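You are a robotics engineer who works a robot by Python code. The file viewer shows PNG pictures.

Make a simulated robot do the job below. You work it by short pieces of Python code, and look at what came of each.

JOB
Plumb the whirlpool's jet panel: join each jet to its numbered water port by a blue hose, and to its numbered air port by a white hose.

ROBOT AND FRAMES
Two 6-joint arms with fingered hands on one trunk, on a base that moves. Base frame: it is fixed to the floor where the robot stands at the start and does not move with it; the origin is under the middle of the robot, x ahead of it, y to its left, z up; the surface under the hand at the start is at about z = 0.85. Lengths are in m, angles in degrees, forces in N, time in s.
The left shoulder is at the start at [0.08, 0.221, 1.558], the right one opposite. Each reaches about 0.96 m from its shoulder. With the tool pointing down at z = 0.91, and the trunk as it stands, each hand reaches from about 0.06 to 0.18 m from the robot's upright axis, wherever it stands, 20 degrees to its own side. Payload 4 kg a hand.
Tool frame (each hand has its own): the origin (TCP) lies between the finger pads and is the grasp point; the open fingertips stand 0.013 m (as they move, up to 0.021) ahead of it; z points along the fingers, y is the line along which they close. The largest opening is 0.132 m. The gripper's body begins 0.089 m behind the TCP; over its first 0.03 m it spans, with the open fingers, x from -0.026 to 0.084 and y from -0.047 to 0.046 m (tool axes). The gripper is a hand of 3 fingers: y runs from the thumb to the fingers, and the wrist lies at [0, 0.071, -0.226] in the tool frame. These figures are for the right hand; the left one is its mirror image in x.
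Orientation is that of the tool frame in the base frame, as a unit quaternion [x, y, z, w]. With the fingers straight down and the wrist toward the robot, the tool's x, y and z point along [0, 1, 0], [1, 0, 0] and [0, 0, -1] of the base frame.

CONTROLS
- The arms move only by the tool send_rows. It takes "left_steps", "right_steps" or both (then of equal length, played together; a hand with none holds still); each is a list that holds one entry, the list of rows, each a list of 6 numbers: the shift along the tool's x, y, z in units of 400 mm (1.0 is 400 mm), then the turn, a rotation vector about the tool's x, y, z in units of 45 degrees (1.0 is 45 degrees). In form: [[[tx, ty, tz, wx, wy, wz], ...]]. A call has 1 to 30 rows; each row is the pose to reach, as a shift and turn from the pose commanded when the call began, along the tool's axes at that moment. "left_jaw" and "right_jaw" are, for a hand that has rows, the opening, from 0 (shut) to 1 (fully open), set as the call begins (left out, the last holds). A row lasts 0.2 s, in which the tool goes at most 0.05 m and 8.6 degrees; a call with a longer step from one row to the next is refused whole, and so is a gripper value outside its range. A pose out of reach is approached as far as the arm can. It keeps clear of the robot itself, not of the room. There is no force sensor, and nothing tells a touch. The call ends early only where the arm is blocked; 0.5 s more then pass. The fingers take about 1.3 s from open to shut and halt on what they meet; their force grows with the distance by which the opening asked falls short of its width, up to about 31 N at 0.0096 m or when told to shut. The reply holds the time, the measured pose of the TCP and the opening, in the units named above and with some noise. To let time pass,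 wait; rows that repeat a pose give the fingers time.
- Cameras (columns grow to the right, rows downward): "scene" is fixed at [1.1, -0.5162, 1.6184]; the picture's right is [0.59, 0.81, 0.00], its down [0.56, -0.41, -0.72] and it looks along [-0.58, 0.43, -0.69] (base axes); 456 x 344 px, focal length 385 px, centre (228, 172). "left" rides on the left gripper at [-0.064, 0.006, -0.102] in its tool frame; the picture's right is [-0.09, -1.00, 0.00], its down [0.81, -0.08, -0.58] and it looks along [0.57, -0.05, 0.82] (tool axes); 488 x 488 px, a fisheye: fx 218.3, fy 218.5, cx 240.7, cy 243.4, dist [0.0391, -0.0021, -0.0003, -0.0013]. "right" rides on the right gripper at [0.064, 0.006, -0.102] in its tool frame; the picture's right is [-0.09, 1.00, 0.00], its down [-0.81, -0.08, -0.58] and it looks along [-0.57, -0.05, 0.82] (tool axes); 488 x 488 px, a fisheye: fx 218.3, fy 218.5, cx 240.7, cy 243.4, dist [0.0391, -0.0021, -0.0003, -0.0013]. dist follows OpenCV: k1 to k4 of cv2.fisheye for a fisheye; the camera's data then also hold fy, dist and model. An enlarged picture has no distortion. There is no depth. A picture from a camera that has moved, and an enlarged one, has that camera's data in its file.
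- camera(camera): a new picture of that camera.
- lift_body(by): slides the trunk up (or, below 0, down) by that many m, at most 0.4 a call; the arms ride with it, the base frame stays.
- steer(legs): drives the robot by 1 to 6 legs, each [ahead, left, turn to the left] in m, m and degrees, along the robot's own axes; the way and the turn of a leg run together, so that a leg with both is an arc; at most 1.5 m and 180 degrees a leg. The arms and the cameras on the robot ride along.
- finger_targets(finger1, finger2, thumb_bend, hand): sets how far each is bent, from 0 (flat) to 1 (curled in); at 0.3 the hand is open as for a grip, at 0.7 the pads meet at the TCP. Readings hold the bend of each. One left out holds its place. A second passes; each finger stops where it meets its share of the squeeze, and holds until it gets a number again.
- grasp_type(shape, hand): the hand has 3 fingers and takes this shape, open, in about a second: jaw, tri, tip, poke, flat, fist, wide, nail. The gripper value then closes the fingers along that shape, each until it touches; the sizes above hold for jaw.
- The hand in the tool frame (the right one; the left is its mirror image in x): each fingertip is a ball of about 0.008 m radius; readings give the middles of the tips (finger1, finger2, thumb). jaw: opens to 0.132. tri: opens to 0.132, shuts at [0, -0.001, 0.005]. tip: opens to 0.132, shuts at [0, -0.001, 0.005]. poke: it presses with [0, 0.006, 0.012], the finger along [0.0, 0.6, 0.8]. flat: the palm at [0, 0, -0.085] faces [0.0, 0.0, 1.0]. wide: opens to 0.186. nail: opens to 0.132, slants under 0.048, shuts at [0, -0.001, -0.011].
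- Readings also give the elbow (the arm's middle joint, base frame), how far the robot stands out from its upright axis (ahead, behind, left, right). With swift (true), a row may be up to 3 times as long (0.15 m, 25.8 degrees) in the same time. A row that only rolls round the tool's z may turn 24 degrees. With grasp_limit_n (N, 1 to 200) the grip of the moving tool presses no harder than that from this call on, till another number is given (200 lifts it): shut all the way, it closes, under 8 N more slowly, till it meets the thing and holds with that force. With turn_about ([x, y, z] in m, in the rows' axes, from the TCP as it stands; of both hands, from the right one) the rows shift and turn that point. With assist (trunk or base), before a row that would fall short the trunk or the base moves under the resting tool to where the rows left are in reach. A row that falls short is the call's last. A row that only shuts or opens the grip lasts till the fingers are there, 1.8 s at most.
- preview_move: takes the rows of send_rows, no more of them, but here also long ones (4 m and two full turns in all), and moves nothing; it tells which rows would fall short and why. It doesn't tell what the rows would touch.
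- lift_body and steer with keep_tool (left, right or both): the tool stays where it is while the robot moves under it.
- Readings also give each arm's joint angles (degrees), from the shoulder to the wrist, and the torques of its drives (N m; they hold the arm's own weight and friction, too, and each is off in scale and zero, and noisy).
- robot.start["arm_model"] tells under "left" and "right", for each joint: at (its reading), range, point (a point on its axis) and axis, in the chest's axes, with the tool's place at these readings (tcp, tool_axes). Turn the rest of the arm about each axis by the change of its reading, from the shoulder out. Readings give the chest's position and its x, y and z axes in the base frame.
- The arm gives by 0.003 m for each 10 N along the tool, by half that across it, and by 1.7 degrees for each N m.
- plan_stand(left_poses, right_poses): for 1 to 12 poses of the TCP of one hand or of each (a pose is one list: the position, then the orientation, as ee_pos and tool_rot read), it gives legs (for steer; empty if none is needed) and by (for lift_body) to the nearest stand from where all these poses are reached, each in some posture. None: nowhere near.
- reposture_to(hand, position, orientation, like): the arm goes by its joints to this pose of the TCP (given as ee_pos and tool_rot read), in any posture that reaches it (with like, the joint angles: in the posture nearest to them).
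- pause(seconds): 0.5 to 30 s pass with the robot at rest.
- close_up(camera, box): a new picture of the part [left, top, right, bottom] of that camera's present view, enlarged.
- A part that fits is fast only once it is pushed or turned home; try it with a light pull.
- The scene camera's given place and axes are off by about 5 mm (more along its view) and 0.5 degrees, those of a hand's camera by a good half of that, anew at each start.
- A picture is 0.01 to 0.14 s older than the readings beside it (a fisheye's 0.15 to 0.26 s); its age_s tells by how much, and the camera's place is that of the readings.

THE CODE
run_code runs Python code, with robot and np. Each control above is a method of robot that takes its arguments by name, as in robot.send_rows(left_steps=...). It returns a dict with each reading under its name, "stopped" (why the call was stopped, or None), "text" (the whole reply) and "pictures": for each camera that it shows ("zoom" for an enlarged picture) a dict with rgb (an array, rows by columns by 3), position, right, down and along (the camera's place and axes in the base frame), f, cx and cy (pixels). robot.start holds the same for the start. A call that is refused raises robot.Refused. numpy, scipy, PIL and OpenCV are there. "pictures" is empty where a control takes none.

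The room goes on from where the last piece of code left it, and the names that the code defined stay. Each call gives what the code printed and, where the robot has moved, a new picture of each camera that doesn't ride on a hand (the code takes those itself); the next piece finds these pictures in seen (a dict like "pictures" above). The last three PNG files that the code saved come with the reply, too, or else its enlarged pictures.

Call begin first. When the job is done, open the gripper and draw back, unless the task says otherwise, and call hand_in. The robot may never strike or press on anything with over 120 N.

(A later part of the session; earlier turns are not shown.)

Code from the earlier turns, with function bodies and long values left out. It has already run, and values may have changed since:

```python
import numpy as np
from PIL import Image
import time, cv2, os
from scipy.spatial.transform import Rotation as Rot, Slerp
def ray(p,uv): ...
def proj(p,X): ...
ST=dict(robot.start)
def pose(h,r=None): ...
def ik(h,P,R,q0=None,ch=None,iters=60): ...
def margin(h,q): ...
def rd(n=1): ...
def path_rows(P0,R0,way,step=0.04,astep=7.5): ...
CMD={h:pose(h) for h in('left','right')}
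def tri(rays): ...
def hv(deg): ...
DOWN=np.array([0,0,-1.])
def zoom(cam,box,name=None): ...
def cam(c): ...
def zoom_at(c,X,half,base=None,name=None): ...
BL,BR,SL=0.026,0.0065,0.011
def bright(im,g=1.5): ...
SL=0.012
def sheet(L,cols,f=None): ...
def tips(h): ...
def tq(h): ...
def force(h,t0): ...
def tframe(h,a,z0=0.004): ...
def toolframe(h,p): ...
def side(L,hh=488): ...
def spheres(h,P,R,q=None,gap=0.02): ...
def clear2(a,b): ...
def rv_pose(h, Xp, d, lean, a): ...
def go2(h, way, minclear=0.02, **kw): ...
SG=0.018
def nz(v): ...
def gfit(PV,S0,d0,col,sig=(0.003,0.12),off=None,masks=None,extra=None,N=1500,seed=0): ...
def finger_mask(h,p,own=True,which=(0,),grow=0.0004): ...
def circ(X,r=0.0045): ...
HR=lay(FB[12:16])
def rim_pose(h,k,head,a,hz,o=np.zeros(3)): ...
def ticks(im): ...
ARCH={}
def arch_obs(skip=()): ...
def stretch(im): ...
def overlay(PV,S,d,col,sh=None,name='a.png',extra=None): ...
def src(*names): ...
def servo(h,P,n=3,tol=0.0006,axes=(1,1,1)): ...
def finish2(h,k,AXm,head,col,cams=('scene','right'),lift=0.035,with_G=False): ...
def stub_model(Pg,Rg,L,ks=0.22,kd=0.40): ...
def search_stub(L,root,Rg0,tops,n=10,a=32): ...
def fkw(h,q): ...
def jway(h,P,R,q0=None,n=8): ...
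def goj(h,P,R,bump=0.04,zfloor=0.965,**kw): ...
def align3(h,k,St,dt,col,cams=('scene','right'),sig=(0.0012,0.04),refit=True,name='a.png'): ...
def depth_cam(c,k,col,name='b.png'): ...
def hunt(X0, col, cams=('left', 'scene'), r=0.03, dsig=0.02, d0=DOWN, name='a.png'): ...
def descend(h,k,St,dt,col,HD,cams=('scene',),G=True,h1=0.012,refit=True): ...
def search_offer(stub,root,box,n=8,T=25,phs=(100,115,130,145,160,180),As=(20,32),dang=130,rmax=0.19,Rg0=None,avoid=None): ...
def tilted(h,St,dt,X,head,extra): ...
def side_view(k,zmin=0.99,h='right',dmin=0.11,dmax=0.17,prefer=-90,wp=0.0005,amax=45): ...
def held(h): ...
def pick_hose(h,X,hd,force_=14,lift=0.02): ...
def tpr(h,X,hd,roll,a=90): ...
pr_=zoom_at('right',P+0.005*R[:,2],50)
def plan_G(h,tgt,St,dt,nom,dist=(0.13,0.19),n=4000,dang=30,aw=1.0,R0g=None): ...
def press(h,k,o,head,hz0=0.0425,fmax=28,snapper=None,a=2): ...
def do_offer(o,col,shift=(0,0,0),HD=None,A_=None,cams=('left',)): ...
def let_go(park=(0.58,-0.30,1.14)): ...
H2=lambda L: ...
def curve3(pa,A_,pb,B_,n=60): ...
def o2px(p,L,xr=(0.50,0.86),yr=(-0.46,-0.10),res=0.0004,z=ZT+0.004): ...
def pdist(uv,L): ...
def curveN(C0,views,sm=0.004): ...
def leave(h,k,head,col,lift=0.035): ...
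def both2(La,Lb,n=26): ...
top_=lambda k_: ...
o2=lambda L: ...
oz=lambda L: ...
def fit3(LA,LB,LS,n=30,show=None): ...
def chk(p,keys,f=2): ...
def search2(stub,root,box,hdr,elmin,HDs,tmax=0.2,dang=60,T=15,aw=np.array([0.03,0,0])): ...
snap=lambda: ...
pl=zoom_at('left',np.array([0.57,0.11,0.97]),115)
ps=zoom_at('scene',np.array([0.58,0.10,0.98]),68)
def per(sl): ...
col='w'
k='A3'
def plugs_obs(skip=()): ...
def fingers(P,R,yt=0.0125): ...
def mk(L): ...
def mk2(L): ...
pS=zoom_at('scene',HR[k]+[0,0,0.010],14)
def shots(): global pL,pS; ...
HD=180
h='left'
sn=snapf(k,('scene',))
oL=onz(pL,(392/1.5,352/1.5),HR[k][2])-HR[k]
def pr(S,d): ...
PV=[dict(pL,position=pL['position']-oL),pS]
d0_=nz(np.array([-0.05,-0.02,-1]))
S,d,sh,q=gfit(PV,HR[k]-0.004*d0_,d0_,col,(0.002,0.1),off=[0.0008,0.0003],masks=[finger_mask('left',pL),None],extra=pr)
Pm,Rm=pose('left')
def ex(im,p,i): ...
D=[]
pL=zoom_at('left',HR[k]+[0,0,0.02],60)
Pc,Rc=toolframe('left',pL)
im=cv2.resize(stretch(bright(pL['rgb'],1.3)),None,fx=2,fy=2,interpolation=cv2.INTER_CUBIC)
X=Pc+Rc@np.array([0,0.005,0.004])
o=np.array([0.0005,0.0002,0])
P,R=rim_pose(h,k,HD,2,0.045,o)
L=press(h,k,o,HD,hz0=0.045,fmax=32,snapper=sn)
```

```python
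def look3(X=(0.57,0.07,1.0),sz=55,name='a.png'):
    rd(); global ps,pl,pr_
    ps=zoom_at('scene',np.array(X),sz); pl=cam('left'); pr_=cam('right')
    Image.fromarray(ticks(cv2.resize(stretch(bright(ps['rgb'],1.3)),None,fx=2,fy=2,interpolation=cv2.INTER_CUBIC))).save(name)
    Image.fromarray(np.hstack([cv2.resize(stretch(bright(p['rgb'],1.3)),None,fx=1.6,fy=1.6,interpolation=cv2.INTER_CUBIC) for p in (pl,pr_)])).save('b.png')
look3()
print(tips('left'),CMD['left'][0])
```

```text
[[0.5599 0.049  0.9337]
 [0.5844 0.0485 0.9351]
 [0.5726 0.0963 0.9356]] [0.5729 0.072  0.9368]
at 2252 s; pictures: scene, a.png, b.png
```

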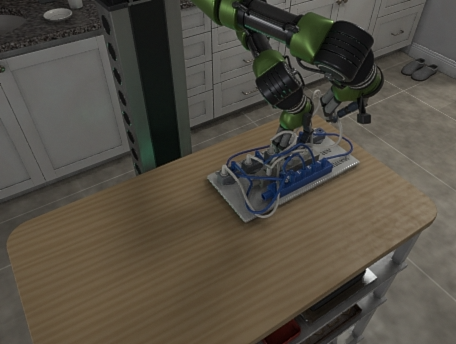

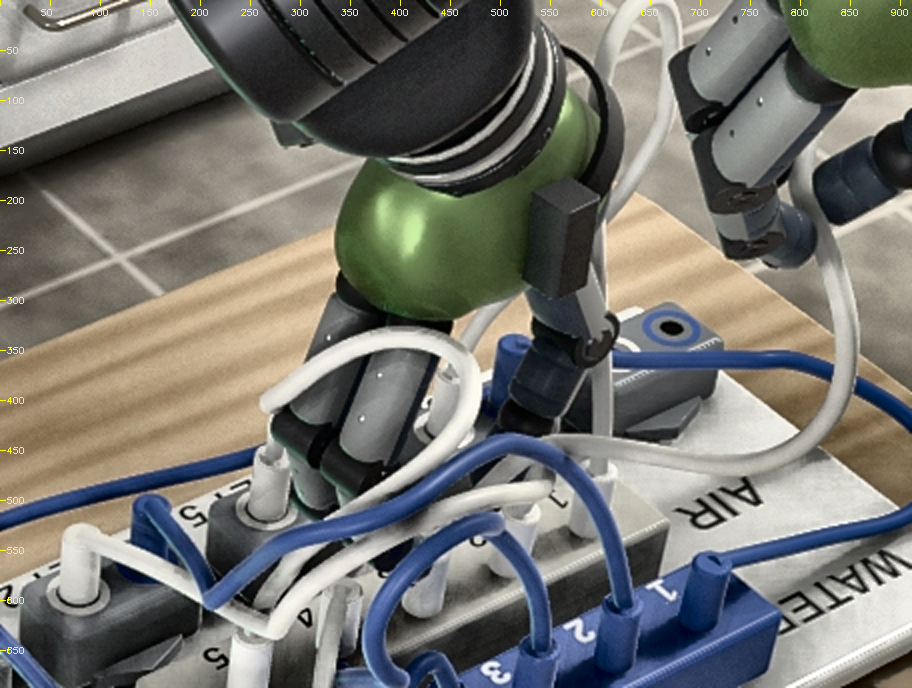

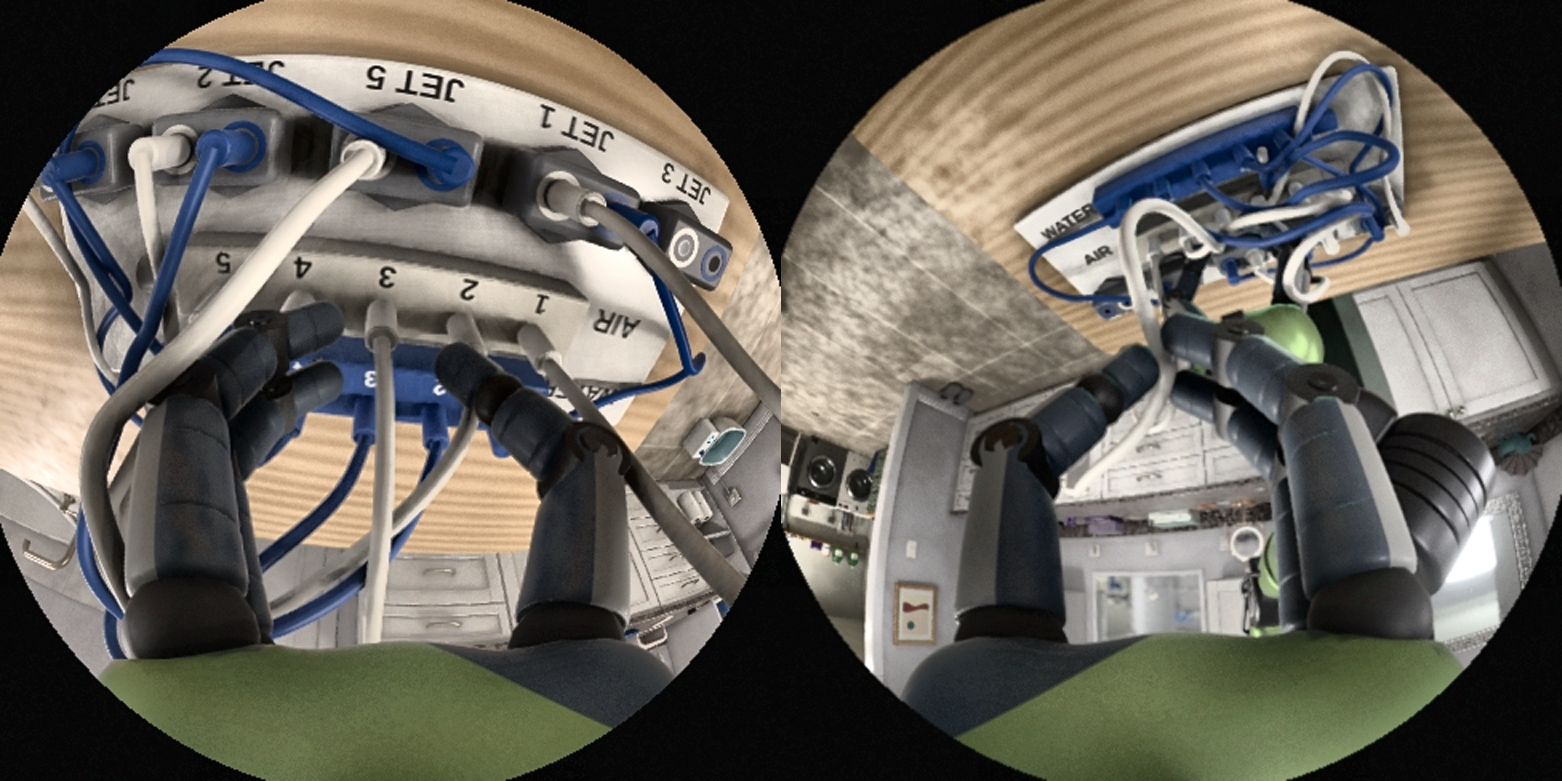

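```python
P,R=CMD['left']; t0=tq('left')
go2('left',[(P+[-0.008,0.002,0.03],R)],step=0.01,minclear=0.0,quiet=True); print(force('left',t0))
go2('left',[(P+[-0.022,0.004,0.06],R)],step=0.01,minclear=0.0,quiet=True); print(force('left',t0), margin('left',ST['left_joint angles']))
look3()
```

```text
[ 1.827   0.6499 -0.9279]
[ 2.6918 -1.0661  0.1389] 4.099999999999994
at 2255 s; pictures: scene, a.png, b.png
```

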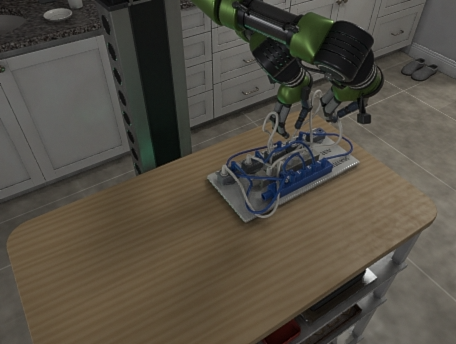

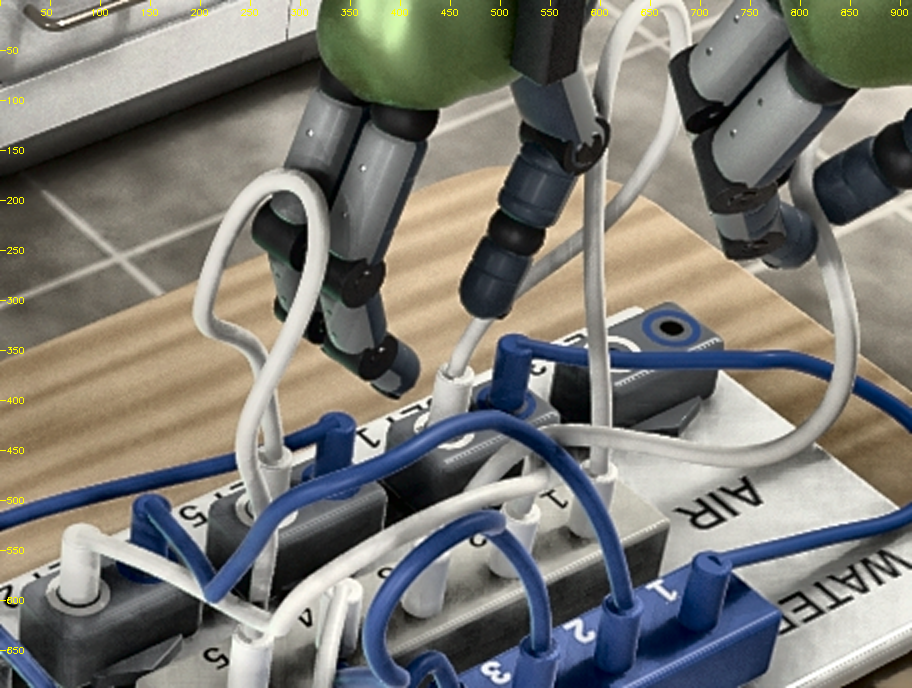

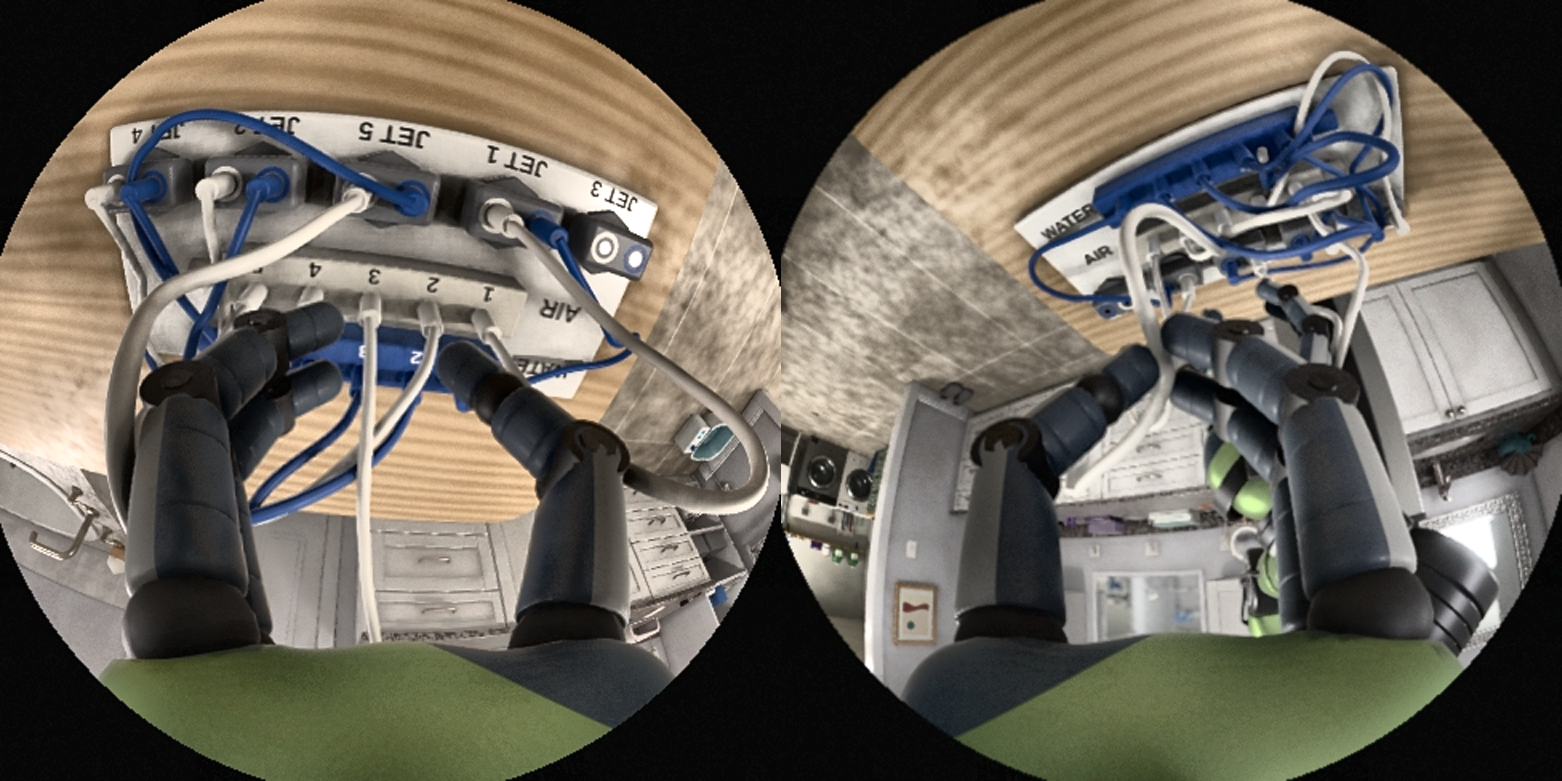

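```python
P,R=CMD['left']
R1=rim_pose('left',k,180,15,0.1)[1]; R2=rim_pose('left',k,170,30,0.1)[1]
way=[(P+[-0.005,0,0.04],R1),(P+[-0.02,0.0,0.10],R2),(P+[-0.04,0.03,0.13],R2)]
q=np.array(ST['left_joint angles'])
for Pw,Rw in way:
    q,e=ik('left',Pw,Rw,q); print(np.round(q),e,margin('left',q))
go2('left',way,step=0.015,minclear=0.01,quiet=True)
look3()
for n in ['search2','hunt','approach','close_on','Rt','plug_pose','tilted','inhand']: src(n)
```

```text
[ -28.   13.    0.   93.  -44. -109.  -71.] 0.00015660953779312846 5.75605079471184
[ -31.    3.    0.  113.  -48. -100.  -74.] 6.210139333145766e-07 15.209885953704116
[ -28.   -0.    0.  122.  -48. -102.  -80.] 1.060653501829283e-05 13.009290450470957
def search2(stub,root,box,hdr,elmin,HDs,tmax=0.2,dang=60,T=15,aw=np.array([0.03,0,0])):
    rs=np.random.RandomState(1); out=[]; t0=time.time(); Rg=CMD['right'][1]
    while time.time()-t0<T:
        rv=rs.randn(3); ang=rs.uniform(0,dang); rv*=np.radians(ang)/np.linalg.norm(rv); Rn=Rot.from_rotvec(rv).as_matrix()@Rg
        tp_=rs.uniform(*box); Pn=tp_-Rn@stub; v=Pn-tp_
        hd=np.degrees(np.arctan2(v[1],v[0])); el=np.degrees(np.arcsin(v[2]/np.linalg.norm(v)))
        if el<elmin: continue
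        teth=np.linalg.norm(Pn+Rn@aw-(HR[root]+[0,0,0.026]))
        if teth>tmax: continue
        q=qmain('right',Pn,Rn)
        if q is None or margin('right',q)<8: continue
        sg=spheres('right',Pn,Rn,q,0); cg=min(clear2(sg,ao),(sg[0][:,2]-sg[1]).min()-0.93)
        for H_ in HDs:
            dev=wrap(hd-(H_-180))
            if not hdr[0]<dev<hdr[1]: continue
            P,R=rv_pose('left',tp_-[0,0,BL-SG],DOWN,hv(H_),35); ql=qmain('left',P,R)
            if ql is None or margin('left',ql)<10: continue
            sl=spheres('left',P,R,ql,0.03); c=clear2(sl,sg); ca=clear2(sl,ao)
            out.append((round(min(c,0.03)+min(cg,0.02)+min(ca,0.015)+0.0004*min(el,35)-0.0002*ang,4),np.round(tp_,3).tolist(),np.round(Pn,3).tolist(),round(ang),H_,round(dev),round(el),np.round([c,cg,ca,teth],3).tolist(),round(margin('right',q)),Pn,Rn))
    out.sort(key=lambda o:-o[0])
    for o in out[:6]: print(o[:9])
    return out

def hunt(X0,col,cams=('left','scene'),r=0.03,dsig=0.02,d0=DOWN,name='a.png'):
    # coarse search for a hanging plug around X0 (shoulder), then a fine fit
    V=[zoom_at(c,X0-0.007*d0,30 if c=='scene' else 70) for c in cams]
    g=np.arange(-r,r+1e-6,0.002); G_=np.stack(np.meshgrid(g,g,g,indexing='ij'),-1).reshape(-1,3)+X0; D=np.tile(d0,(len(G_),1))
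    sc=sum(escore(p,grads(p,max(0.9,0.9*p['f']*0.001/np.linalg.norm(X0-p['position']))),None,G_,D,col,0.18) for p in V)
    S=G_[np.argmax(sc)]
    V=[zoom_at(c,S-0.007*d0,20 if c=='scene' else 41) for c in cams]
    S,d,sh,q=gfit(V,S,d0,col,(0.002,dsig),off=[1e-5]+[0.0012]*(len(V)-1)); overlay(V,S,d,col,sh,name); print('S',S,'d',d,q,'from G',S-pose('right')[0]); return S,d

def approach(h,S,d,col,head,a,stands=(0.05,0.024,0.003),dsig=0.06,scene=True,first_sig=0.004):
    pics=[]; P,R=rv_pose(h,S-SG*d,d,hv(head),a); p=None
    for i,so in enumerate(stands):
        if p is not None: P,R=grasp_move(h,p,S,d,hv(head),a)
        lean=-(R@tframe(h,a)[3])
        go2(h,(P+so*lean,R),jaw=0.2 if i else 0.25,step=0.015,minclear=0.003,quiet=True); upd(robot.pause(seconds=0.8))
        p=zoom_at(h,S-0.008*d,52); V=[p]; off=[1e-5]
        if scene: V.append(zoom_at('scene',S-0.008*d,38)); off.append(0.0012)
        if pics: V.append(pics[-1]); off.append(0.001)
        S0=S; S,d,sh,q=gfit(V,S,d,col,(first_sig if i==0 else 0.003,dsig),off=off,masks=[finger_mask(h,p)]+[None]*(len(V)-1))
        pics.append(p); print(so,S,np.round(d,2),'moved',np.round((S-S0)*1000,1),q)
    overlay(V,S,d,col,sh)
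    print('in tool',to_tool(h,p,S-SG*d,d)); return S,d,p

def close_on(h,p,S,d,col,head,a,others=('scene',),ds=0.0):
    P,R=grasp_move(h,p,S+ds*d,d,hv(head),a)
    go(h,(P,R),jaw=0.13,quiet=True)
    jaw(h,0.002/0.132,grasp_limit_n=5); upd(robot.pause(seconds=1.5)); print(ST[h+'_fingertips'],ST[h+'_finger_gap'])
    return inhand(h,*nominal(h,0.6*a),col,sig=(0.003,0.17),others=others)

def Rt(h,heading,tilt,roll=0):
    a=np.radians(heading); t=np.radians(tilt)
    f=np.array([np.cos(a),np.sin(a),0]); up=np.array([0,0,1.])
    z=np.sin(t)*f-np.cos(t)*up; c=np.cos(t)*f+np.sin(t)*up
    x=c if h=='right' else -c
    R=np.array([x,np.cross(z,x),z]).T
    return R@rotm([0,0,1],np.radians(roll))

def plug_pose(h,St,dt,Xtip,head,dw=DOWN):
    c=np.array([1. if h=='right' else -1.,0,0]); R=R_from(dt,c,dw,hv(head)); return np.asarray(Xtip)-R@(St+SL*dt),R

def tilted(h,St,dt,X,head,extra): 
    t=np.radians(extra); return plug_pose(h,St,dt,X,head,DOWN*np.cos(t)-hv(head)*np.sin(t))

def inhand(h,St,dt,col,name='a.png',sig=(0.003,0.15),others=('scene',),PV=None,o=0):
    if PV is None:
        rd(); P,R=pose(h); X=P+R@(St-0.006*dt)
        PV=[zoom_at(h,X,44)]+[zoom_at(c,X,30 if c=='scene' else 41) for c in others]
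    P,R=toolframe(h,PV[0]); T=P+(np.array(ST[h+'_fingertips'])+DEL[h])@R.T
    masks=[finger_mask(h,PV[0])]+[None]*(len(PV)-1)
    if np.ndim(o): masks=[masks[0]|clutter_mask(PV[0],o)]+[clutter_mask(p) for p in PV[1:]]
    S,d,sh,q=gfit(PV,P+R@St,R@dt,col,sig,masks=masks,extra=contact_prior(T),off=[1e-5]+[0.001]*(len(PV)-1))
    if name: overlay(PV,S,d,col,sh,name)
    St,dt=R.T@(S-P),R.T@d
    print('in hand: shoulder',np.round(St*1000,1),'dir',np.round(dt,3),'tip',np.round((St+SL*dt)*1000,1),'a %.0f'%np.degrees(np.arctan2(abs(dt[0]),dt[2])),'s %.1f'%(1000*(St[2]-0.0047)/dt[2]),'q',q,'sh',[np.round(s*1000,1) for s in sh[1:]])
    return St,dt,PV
at 2258 s; pictures: scene, a.png, b.png
```

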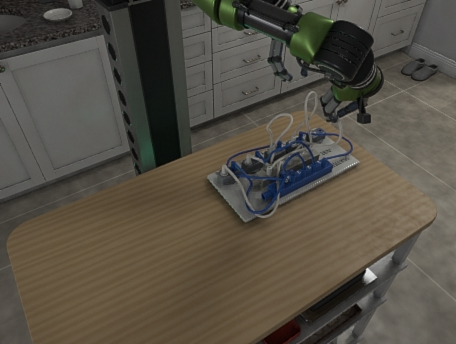

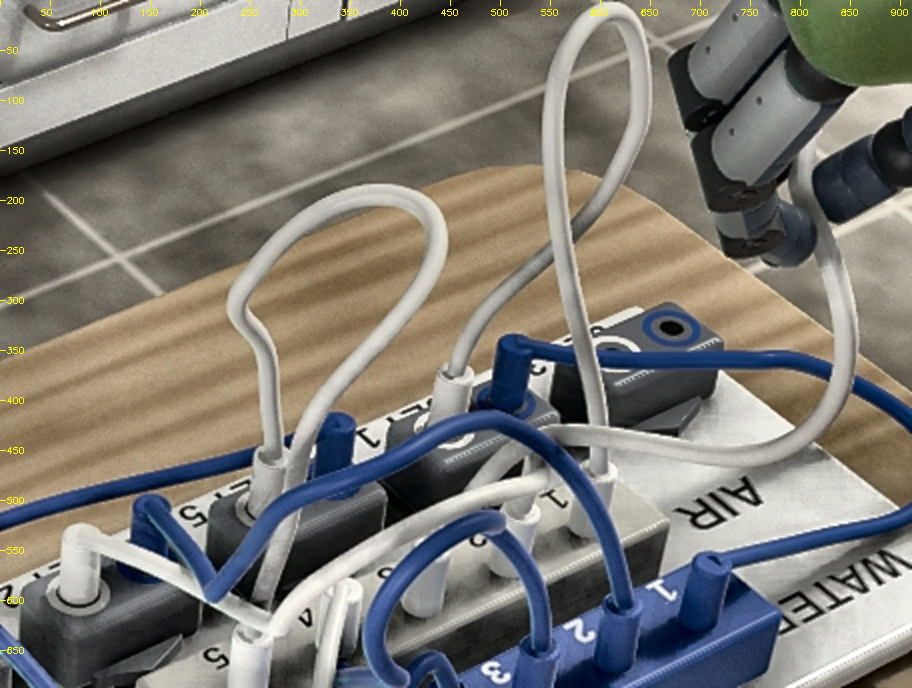

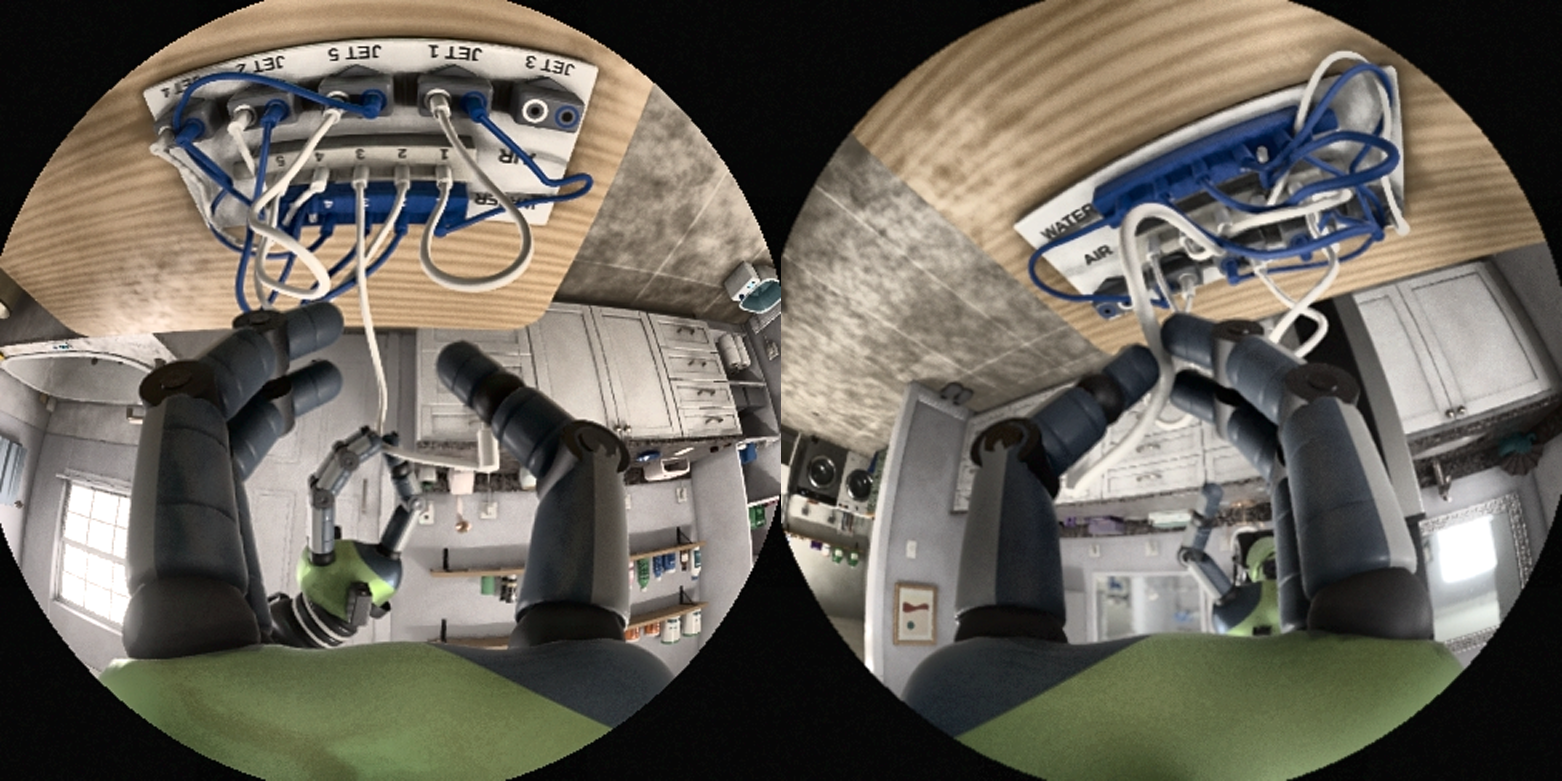

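```python
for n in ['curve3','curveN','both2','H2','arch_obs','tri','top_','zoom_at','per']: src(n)
print({k_:np.round(v,3).tolist() if not isinstance(v,dict) else v for k_,v in ARCH.items()})
rd(); pl=cam('left'); pr_=cam('right')
X=tri([(pl,(487/1.6,452/1.6)),(pr_,((1070-781)/1.6,485/1.6))]) if False else None
print(pose('right')[0],ST['right_fingertips'])
```

```text
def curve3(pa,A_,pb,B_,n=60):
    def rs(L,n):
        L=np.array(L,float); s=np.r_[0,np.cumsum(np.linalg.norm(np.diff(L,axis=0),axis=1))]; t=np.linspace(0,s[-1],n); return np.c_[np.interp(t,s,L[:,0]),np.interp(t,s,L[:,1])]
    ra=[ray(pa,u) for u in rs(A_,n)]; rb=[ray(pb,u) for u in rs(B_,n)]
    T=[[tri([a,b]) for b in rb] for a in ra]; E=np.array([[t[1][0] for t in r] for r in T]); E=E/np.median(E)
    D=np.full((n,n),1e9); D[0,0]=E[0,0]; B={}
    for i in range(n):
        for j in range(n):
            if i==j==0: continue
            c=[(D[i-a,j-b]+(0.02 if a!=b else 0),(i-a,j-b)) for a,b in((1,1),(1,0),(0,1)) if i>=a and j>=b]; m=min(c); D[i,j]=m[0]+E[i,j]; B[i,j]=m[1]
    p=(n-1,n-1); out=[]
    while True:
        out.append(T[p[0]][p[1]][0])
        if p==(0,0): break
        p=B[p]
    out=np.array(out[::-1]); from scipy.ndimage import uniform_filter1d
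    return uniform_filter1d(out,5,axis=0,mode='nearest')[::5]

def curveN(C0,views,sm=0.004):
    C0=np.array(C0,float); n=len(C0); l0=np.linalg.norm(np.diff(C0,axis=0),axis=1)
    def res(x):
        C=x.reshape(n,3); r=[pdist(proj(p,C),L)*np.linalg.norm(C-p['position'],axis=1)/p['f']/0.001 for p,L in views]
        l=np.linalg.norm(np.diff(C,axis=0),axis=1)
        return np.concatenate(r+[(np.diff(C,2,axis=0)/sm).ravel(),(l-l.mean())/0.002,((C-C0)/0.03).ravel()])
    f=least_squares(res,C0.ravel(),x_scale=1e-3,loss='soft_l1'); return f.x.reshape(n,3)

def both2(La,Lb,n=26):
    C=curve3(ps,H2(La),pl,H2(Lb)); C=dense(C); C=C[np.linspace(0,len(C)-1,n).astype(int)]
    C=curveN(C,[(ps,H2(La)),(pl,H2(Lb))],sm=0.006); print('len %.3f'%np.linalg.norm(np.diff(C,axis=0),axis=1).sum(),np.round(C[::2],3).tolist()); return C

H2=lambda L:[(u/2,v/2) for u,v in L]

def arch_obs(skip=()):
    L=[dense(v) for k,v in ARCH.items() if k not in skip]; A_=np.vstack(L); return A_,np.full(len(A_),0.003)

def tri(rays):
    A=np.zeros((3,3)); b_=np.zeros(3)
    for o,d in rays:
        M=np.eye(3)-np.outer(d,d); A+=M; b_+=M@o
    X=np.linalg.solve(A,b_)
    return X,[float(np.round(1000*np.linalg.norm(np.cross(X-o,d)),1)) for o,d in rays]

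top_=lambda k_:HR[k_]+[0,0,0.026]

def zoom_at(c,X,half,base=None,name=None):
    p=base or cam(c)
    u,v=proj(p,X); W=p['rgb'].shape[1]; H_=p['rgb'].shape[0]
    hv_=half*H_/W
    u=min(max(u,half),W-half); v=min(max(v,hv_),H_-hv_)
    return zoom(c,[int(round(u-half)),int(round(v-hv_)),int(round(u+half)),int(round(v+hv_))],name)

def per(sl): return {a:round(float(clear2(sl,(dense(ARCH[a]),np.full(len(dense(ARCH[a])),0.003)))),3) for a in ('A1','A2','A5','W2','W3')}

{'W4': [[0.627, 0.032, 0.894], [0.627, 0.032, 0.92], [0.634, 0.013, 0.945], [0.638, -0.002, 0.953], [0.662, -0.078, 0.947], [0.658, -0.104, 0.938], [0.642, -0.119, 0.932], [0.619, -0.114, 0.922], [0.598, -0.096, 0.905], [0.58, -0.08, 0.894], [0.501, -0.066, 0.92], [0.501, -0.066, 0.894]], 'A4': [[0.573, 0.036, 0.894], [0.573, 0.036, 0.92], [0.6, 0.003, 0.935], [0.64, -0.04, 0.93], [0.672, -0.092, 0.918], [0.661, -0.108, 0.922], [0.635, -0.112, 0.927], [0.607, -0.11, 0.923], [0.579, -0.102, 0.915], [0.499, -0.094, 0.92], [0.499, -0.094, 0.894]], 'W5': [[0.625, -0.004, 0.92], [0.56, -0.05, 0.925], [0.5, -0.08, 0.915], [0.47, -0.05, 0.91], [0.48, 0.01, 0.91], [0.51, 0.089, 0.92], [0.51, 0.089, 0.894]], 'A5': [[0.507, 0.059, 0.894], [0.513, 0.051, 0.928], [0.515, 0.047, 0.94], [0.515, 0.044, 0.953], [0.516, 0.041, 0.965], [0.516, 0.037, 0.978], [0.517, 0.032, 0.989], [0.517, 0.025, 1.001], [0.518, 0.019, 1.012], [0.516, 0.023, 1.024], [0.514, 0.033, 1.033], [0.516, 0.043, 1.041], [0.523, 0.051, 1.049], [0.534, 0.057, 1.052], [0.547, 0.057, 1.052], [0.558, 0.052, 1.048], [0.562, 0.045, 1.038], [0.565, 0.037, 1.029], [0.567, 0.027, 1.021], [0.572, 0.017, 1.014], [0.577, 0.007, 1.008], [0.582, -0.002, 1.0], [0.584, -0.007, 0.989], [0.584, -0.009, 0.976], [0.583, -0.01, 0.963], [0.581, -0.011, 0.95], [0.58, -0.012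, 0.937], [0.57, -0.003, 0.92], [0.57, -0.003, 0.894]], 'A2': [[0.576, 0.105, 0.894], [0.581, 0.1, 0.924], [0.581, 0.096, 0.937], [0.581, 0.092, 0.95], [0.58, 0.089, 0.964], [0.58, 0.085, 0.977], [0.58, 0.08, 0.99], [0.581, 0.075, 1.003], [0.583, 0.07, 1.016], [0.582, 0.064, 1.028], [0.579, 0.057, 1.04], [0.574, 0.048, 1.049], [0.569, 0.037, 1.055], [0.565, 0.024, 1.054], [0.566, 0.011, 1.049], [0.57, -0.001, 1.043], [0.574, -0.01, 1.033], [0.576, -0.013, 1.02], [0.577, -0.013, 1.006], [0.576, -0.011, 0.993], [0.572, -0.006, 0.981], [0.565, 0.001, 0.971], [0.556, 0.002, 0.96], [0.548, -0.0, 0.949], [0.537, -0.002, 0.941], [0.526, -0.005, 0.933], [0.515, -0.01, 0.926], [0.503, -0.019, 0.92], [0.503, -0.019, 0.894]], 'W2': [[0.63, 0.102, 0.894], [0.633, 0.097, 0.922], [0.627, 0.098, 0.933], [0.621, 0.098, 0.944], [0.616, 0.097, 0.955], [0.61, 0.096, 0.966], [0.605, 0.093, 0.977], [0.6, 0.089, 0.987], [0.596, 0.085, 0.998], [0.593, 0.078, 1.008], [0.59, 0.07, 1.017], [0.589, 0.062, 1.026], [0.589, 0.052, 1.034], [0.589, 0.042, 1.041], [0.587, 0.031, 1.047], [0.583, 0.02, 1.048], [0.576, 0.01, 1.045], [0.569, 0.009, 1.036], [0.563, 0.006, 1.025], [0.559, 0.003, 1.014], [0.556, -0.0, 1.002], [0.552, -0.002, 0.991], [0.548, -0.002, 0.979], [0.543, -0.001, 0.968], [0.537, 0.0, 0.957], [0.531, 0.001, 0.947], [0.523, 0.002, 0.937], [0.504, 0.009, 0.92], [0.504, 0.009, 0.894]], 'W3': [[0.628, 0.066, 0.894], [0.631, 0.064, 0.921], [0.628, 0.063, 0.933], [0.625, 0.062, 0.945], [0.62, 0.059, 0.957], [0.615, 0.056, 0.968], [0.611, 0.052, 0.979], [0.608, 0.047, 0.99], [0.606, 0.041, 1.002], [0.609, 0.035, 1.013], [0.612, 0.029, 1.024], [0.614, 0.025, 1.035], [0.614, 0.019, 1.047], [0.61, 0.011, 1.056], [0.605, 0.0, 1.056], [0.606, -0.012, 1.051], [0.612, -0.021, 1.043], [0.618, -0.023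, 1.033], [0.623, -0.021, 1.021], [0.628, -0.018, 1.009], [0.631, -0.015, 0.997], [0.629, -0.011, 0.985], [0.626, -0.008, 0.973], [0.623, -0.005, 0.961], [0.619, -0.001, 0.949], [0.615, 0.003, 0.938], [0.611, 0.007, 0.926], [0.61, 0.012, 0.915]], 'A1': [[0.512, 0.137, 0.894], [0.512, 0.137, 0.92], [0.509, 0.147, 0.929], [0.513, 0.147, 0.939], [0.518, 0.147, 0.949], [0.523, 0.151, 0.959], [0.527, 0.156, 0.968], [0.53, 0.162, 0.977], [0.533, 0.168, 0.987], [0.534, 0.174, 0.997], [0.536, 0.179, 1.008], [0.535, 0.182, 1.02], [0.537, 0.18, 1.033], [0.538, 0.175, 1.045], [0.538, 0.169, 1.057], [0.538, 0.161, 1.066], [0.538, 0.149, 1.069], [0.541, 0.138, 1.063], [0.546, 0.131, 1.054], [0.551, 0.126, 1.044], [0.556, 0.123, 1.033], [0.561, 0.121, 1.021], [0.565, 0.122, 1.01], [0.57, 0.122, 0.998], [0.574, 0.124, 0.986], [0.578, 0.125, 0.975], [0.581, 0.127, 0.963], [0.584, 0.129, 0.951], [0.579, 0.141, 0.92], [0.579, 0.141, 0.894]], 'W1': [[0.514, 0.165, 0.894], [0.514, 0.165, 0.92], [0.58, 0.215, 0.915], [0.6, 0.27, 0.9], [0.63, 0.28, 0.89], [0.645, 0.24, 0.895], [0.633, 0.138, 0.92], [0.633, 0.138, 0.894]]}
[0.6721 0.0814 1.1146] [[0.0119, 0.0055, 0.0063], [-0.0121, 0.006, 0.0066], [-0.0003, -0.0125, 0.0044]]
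at 2259 s; pictures: scene
```

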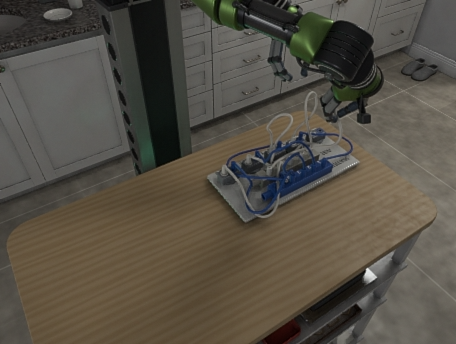

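```python
o_,d_=ray(pl,(487/1.6,452/1.6))
Pg=pose('right')[0]
for t in np.arange(0.14,0.30,0.02):
    X=o_+t*d_; print(round(t,2),np.round(X,3),round(np.linalg.norm(X-Pg),3),np.round(proj(pr_,X)*1.6))
zl=zoom('left',[225,230,345,350]); zr=zoom('right',[140,220,280,360])
Image.fromarray(side([ticks(stretch(bright(z['rgb'],1.3))) for z in (zl,zr)])).save('a.png')
```

```text
0.14 [0.543 0.145 1.15 ] 0.148 [401. 523.]
0.16 [0.562 0.148 1.145] 0.132 [382. 514.]
0.18 [0.581 0.152 1.14 ] 0.118 [361. 504.]
0.2 [0.6   0.156 1.135] 0.105 [338. 492.]
0.22 [0.619 0.159 1.131] 0.096 [312. 478.]
0.24 [0.638 0.163 1.126] 0.089 [283. 463.]
0.26 [0.657 0.167 1.121] 0.087 [252. 445.]
0.28 [0.677 0.171 1.116] 0.089 [218. 425.]
at 2259 s; pictures: a.png
```

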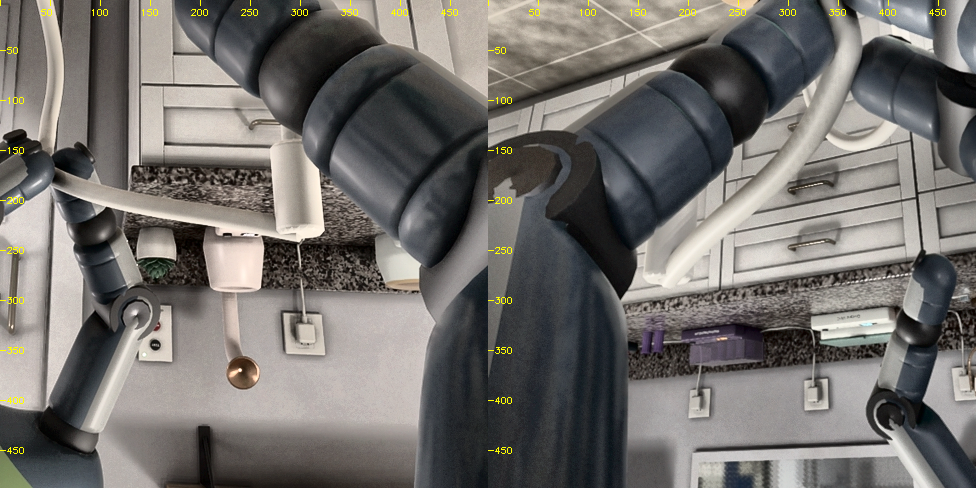

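```python
Xt,e=tri([ray(zl,(300,236)),ray(zr,(662-488,280))]); print(Xt,e)
Pg,Rg=pose('right'); stub=Rg.T@(Xt-Pg); print(stub,np.linalg.norm(stub),Xt-Pg)
look3((0.6,0.09,1.0),55)
```

```text
[0.6304 0.1628 1.1403] [0.4, 0.4]
[-0.0764 -0.0558  0.009 ] 0.09502751771738879 [-0.0417  0.0814  0.0257]
at 2259 s; pictures: scene, a.png, b.png
```

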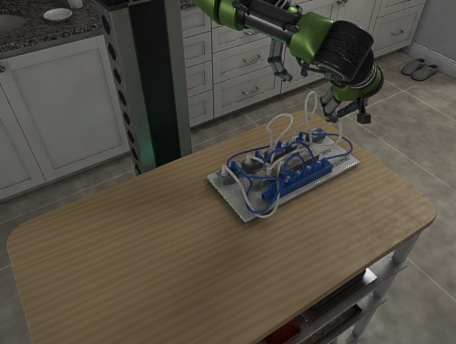

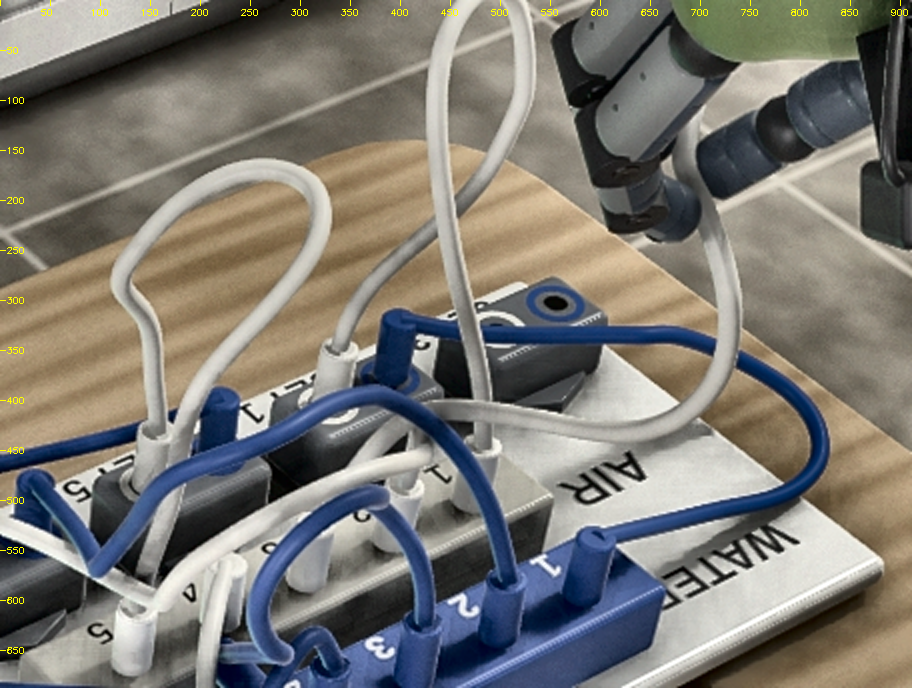

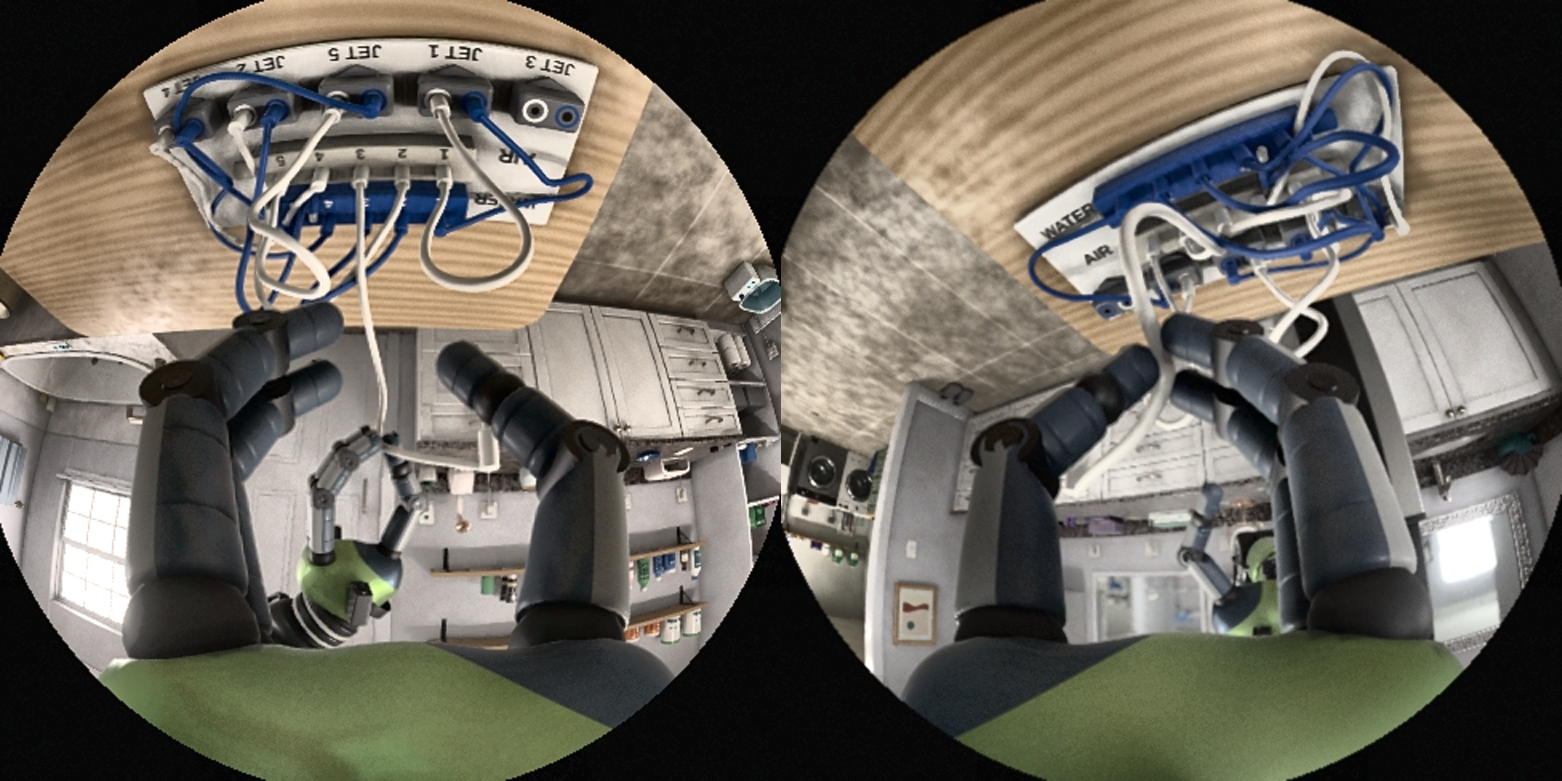

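```python
f=lambda L:[(u*1.25,v*1.25) for u,v in L]
C=both2([(340,348),(352,315),(395,262),(450,215),(495,160),(522,90),(522,30),(500,-8),(460,10),(438,70),(440,170),(460,290),(480,380),(483,440)],
        f([(438,105),(447,130),(480,160),(510,200),(527,245),(510,275),(470,285),(437,272),(425,245),(433,215),(444,186)]))
ARCH['A1']=np.vstack([HR['J1a'],C,HR['A1']])
for k_ in ('A2','W2','W3','A5'): ARCH.setdefault('old'+k_,None) if False else None
ao=arch_obs(skip=('A2','W2','W3','A5'))
out=search2(stub,'A3',([0.56,0.17,1.0],[0.68,0.27,1.11]),(0,45),10,(110,115,120,130),0.205,dang=70,T=25)
```

```text
len 0.296 [[0.513, 0.137, 0.921], [0.518, 0.141, 0.944], [0.524, 0.154, 0.963], [0.531, 0.166, 0.982], [0.536, 0.174, 1.004], [0.537, 0.176, 1.027], [0.533, 0.172, 1.05], [0.537, 0.157, 1.066], [0.541, 0.135, 1.063], [0.548, 0.125, 1.044], [0.557, 0.122, 1.022], [0.564, 0.125, 1.0], [0.571, 0.128, 0.977]]
(np.float64(0.0683), [0.621, 0.172, 1.017], [0.663, 0.105, 1.07], 50, 115, 7, 34, [0.031, 0.089, 0.015, 0.197], 13)
(np.float64(0.0683), [0.629, 0.194, 1.019], [0.667, 0.123, 1.07], 49, 115, 3, 33, [0.034, 0.091, 0.033, 0.203], 20)
(np.float64(0.0682), [0.609, 0.198, 1.011], [0.643, 0.128, 1.066], 51, 115, 1, 35, [0.03, 0.065, 0.017, 0.188], 16)
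(np.float64(0.0678), [0.616, 0.213, 1.003], [0.659, 0.144, 1.052], 47, 115, 7, 31, [0.036, 0.077, 0.03, 0.19], 20)
(np.float64(0.0678), [0.616, 0.213, 1.003], [0.659, 0.144, 1.052], 47, 120, 2, 31, [0.038, 0.077, 0.028, 0.19], 20)
(np.float64(0.0678), [0.576, 0.244, 1.016], [0.622, 0.178, 1.066], 49, 120, 5, 32, [0.034, 0.05, 0.04, 0.2], 24)
at 2259 s; pictures: none, as the robot has not moved
```

```python
sel=out[3]; Xp=np.array(sel[1]); Pn,Rn=sel[9],sel[10]; HD=115; col='w'; k='J3a'
Pl,Rl=rv_pose('left',Xp-[0,0,BL-SG],DOWN,hv(HD),35); lean=-(Rl@tframe('left',35)[3]); Pl0=Pl+0.07*lean+[0,0,0.02]
print(Pl0,lean)
P,R=CMD['left']
way=[(np.array([0.53,0.2,1.14]),rim_pose('left',k,145,33,0.1)[1]),(np.array([0.56,0.28,1.10]),Rl),(Pl0,Rl)]
q=np.array(ST['left_joint angles'])
for Pw,Rw in path_rows(P,R,way,0.03,8):
    q,e=ik('left',Pw,Rw,q); print(np.round(Pw,3),round(e,4),round(margin('left',q)),round(clear2(spheres('left',Pw,Rw,q,0.03),ao),3))
```

```text
[0.5886 0.28   1.0183] [-0.4226  0.9063 -0.    ]
[0.516 0.129 1.13 ] 0.0 21 0.045
[0.52  0.153 1.133] 0.0 20 0.051
[0.525 0.176 1.137] 0.0001 19 0.053
[0.53 0.2  1.14] 0.0001 19 0.06
[0.538 0.22  1.13 ] 0.0001 21 0.061
[0.545 0.24  1.12 ] 0.0001 25 0.067
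[0.552 0.26  1.11 ] 0.0001 21 0.075
[0.56 0.28 1.1 ] 0.0001 9 0.088
[0.57  0.28  1.073] 0.0 7 0.078
[0.579 0.28  1.046] 0.0 5 0.074
[0.589 0.28  1.018] 0.0 3 0.075
at 2259 s; pictures: none, as the robot has not moved
```

```python
HD=122
Pl,Rl=rv_pose('left',Xp-[0,0,BL-SG],DOWN,hv(HD),35); lean=-(Rl@tframe('left',35)[3]); Pl0=Pl+0.065*lean+[0,0,0.03]
way=[(np.array([0.53,0.2,1.14]),rim_pose('left',k,145,33,0.1)[1]),(np.array([0.56,0.265,1.10]),Rl),(Pl0,Rl)]
go2('left',way,step=0.025,quiet=True); print(margin('left',ST['left_joint angles']))
Pg,Rg=CMD['right']
mid=((Pg+Pn)/2+[0.005,0,0.0],Rot.from_rotvec(0.5*Rot.from_matrix(Rn@Rg.T).as_rotvec()).as_matrix()@Rg)
go2('right',[mid,(Pn,Rn)],step=0.01,astep=4,quiet=True,minclear=0.015)
robot.pause(seconds=1.5)
look3((0.6,0.15,1.0),55)
```

```text
13.900000000000006
at 2269 s; pictures: scene, a.png, b.png
```

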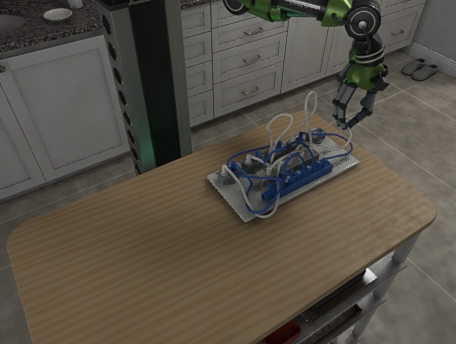

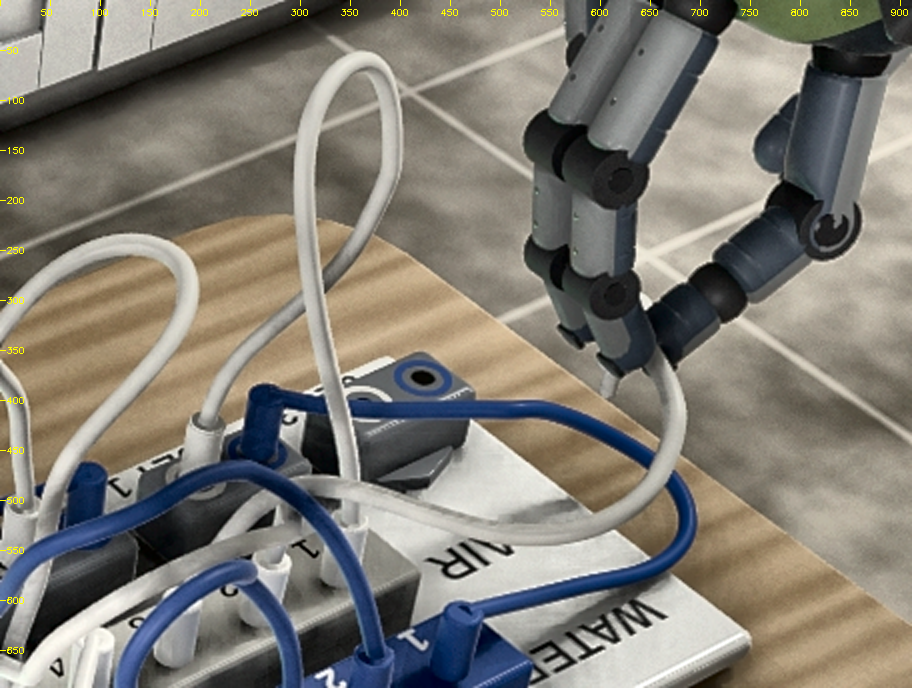

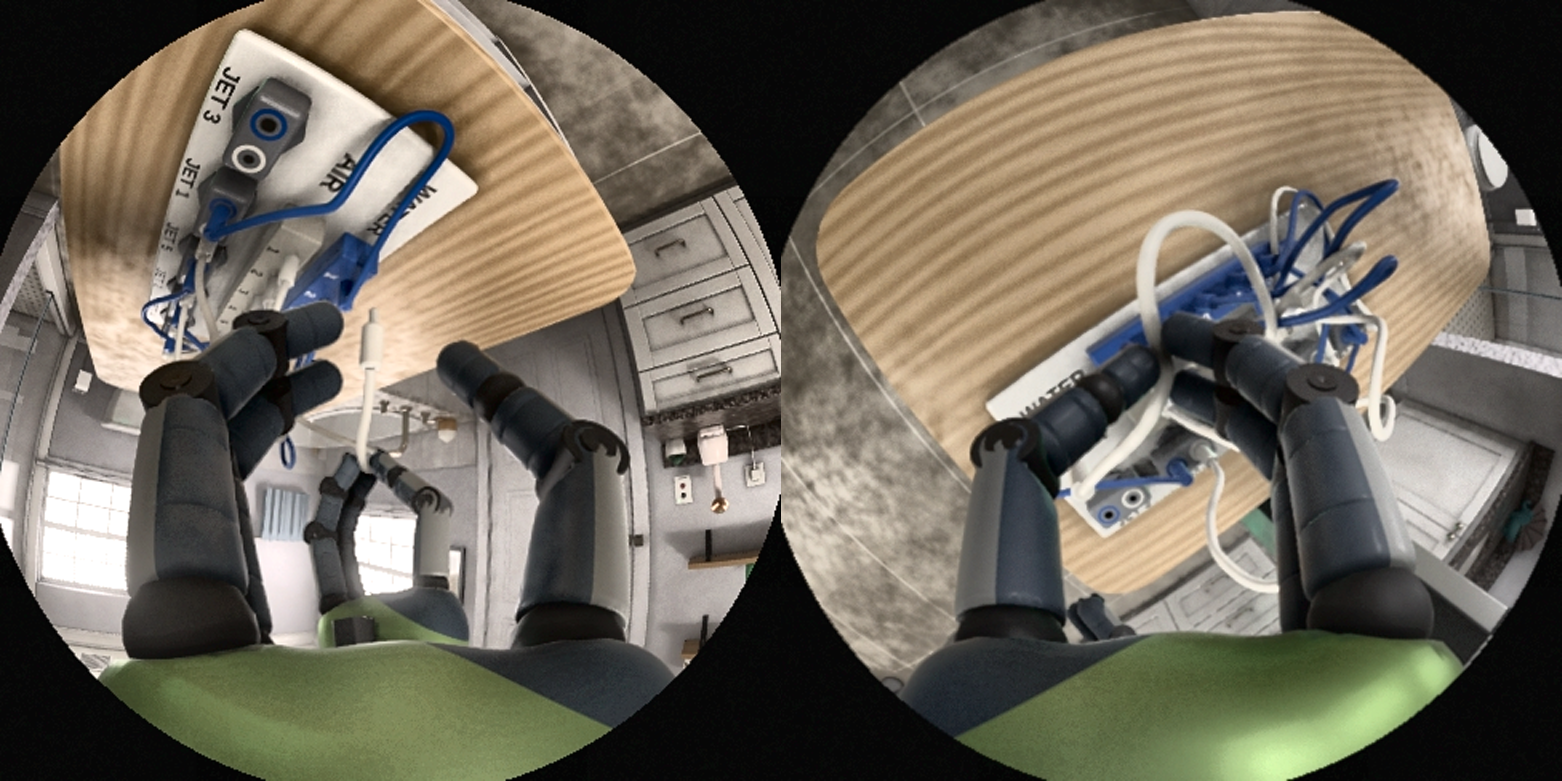

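```python
Xtip,e=tri([ray(pl,(372/1.6,309/1.6)),ray(ps,(607/2,397/2))]); print(Xtip,e)
S0=Xtip+[0,0,SL]
V=[zoom_at('left',S0+[0,0,0.007],41),zoom_at('scene',S0+[0,0,0.007],20),zoom_at('right',S0+[0,0,0.02],41)]
S,d,sh,q=gfit(V,S0,DOWN,col,(0.002,0.03),off=[1e-5,0.0012,0.0012]); overlay(V,S,d,col,sh,'a.png'); print(S,d,q,S-pose('right')[0])
```

```text
[0.6158 0.2105 0.9626] [0.3, 0.3]
[0.617  0.2108 0.9748] [-0.0101  0.0148 -0.9998] [0.61 0.25 0.33] [-0.042   0.0657 -0.0765]
at 2269 s; pictures: a.png
```

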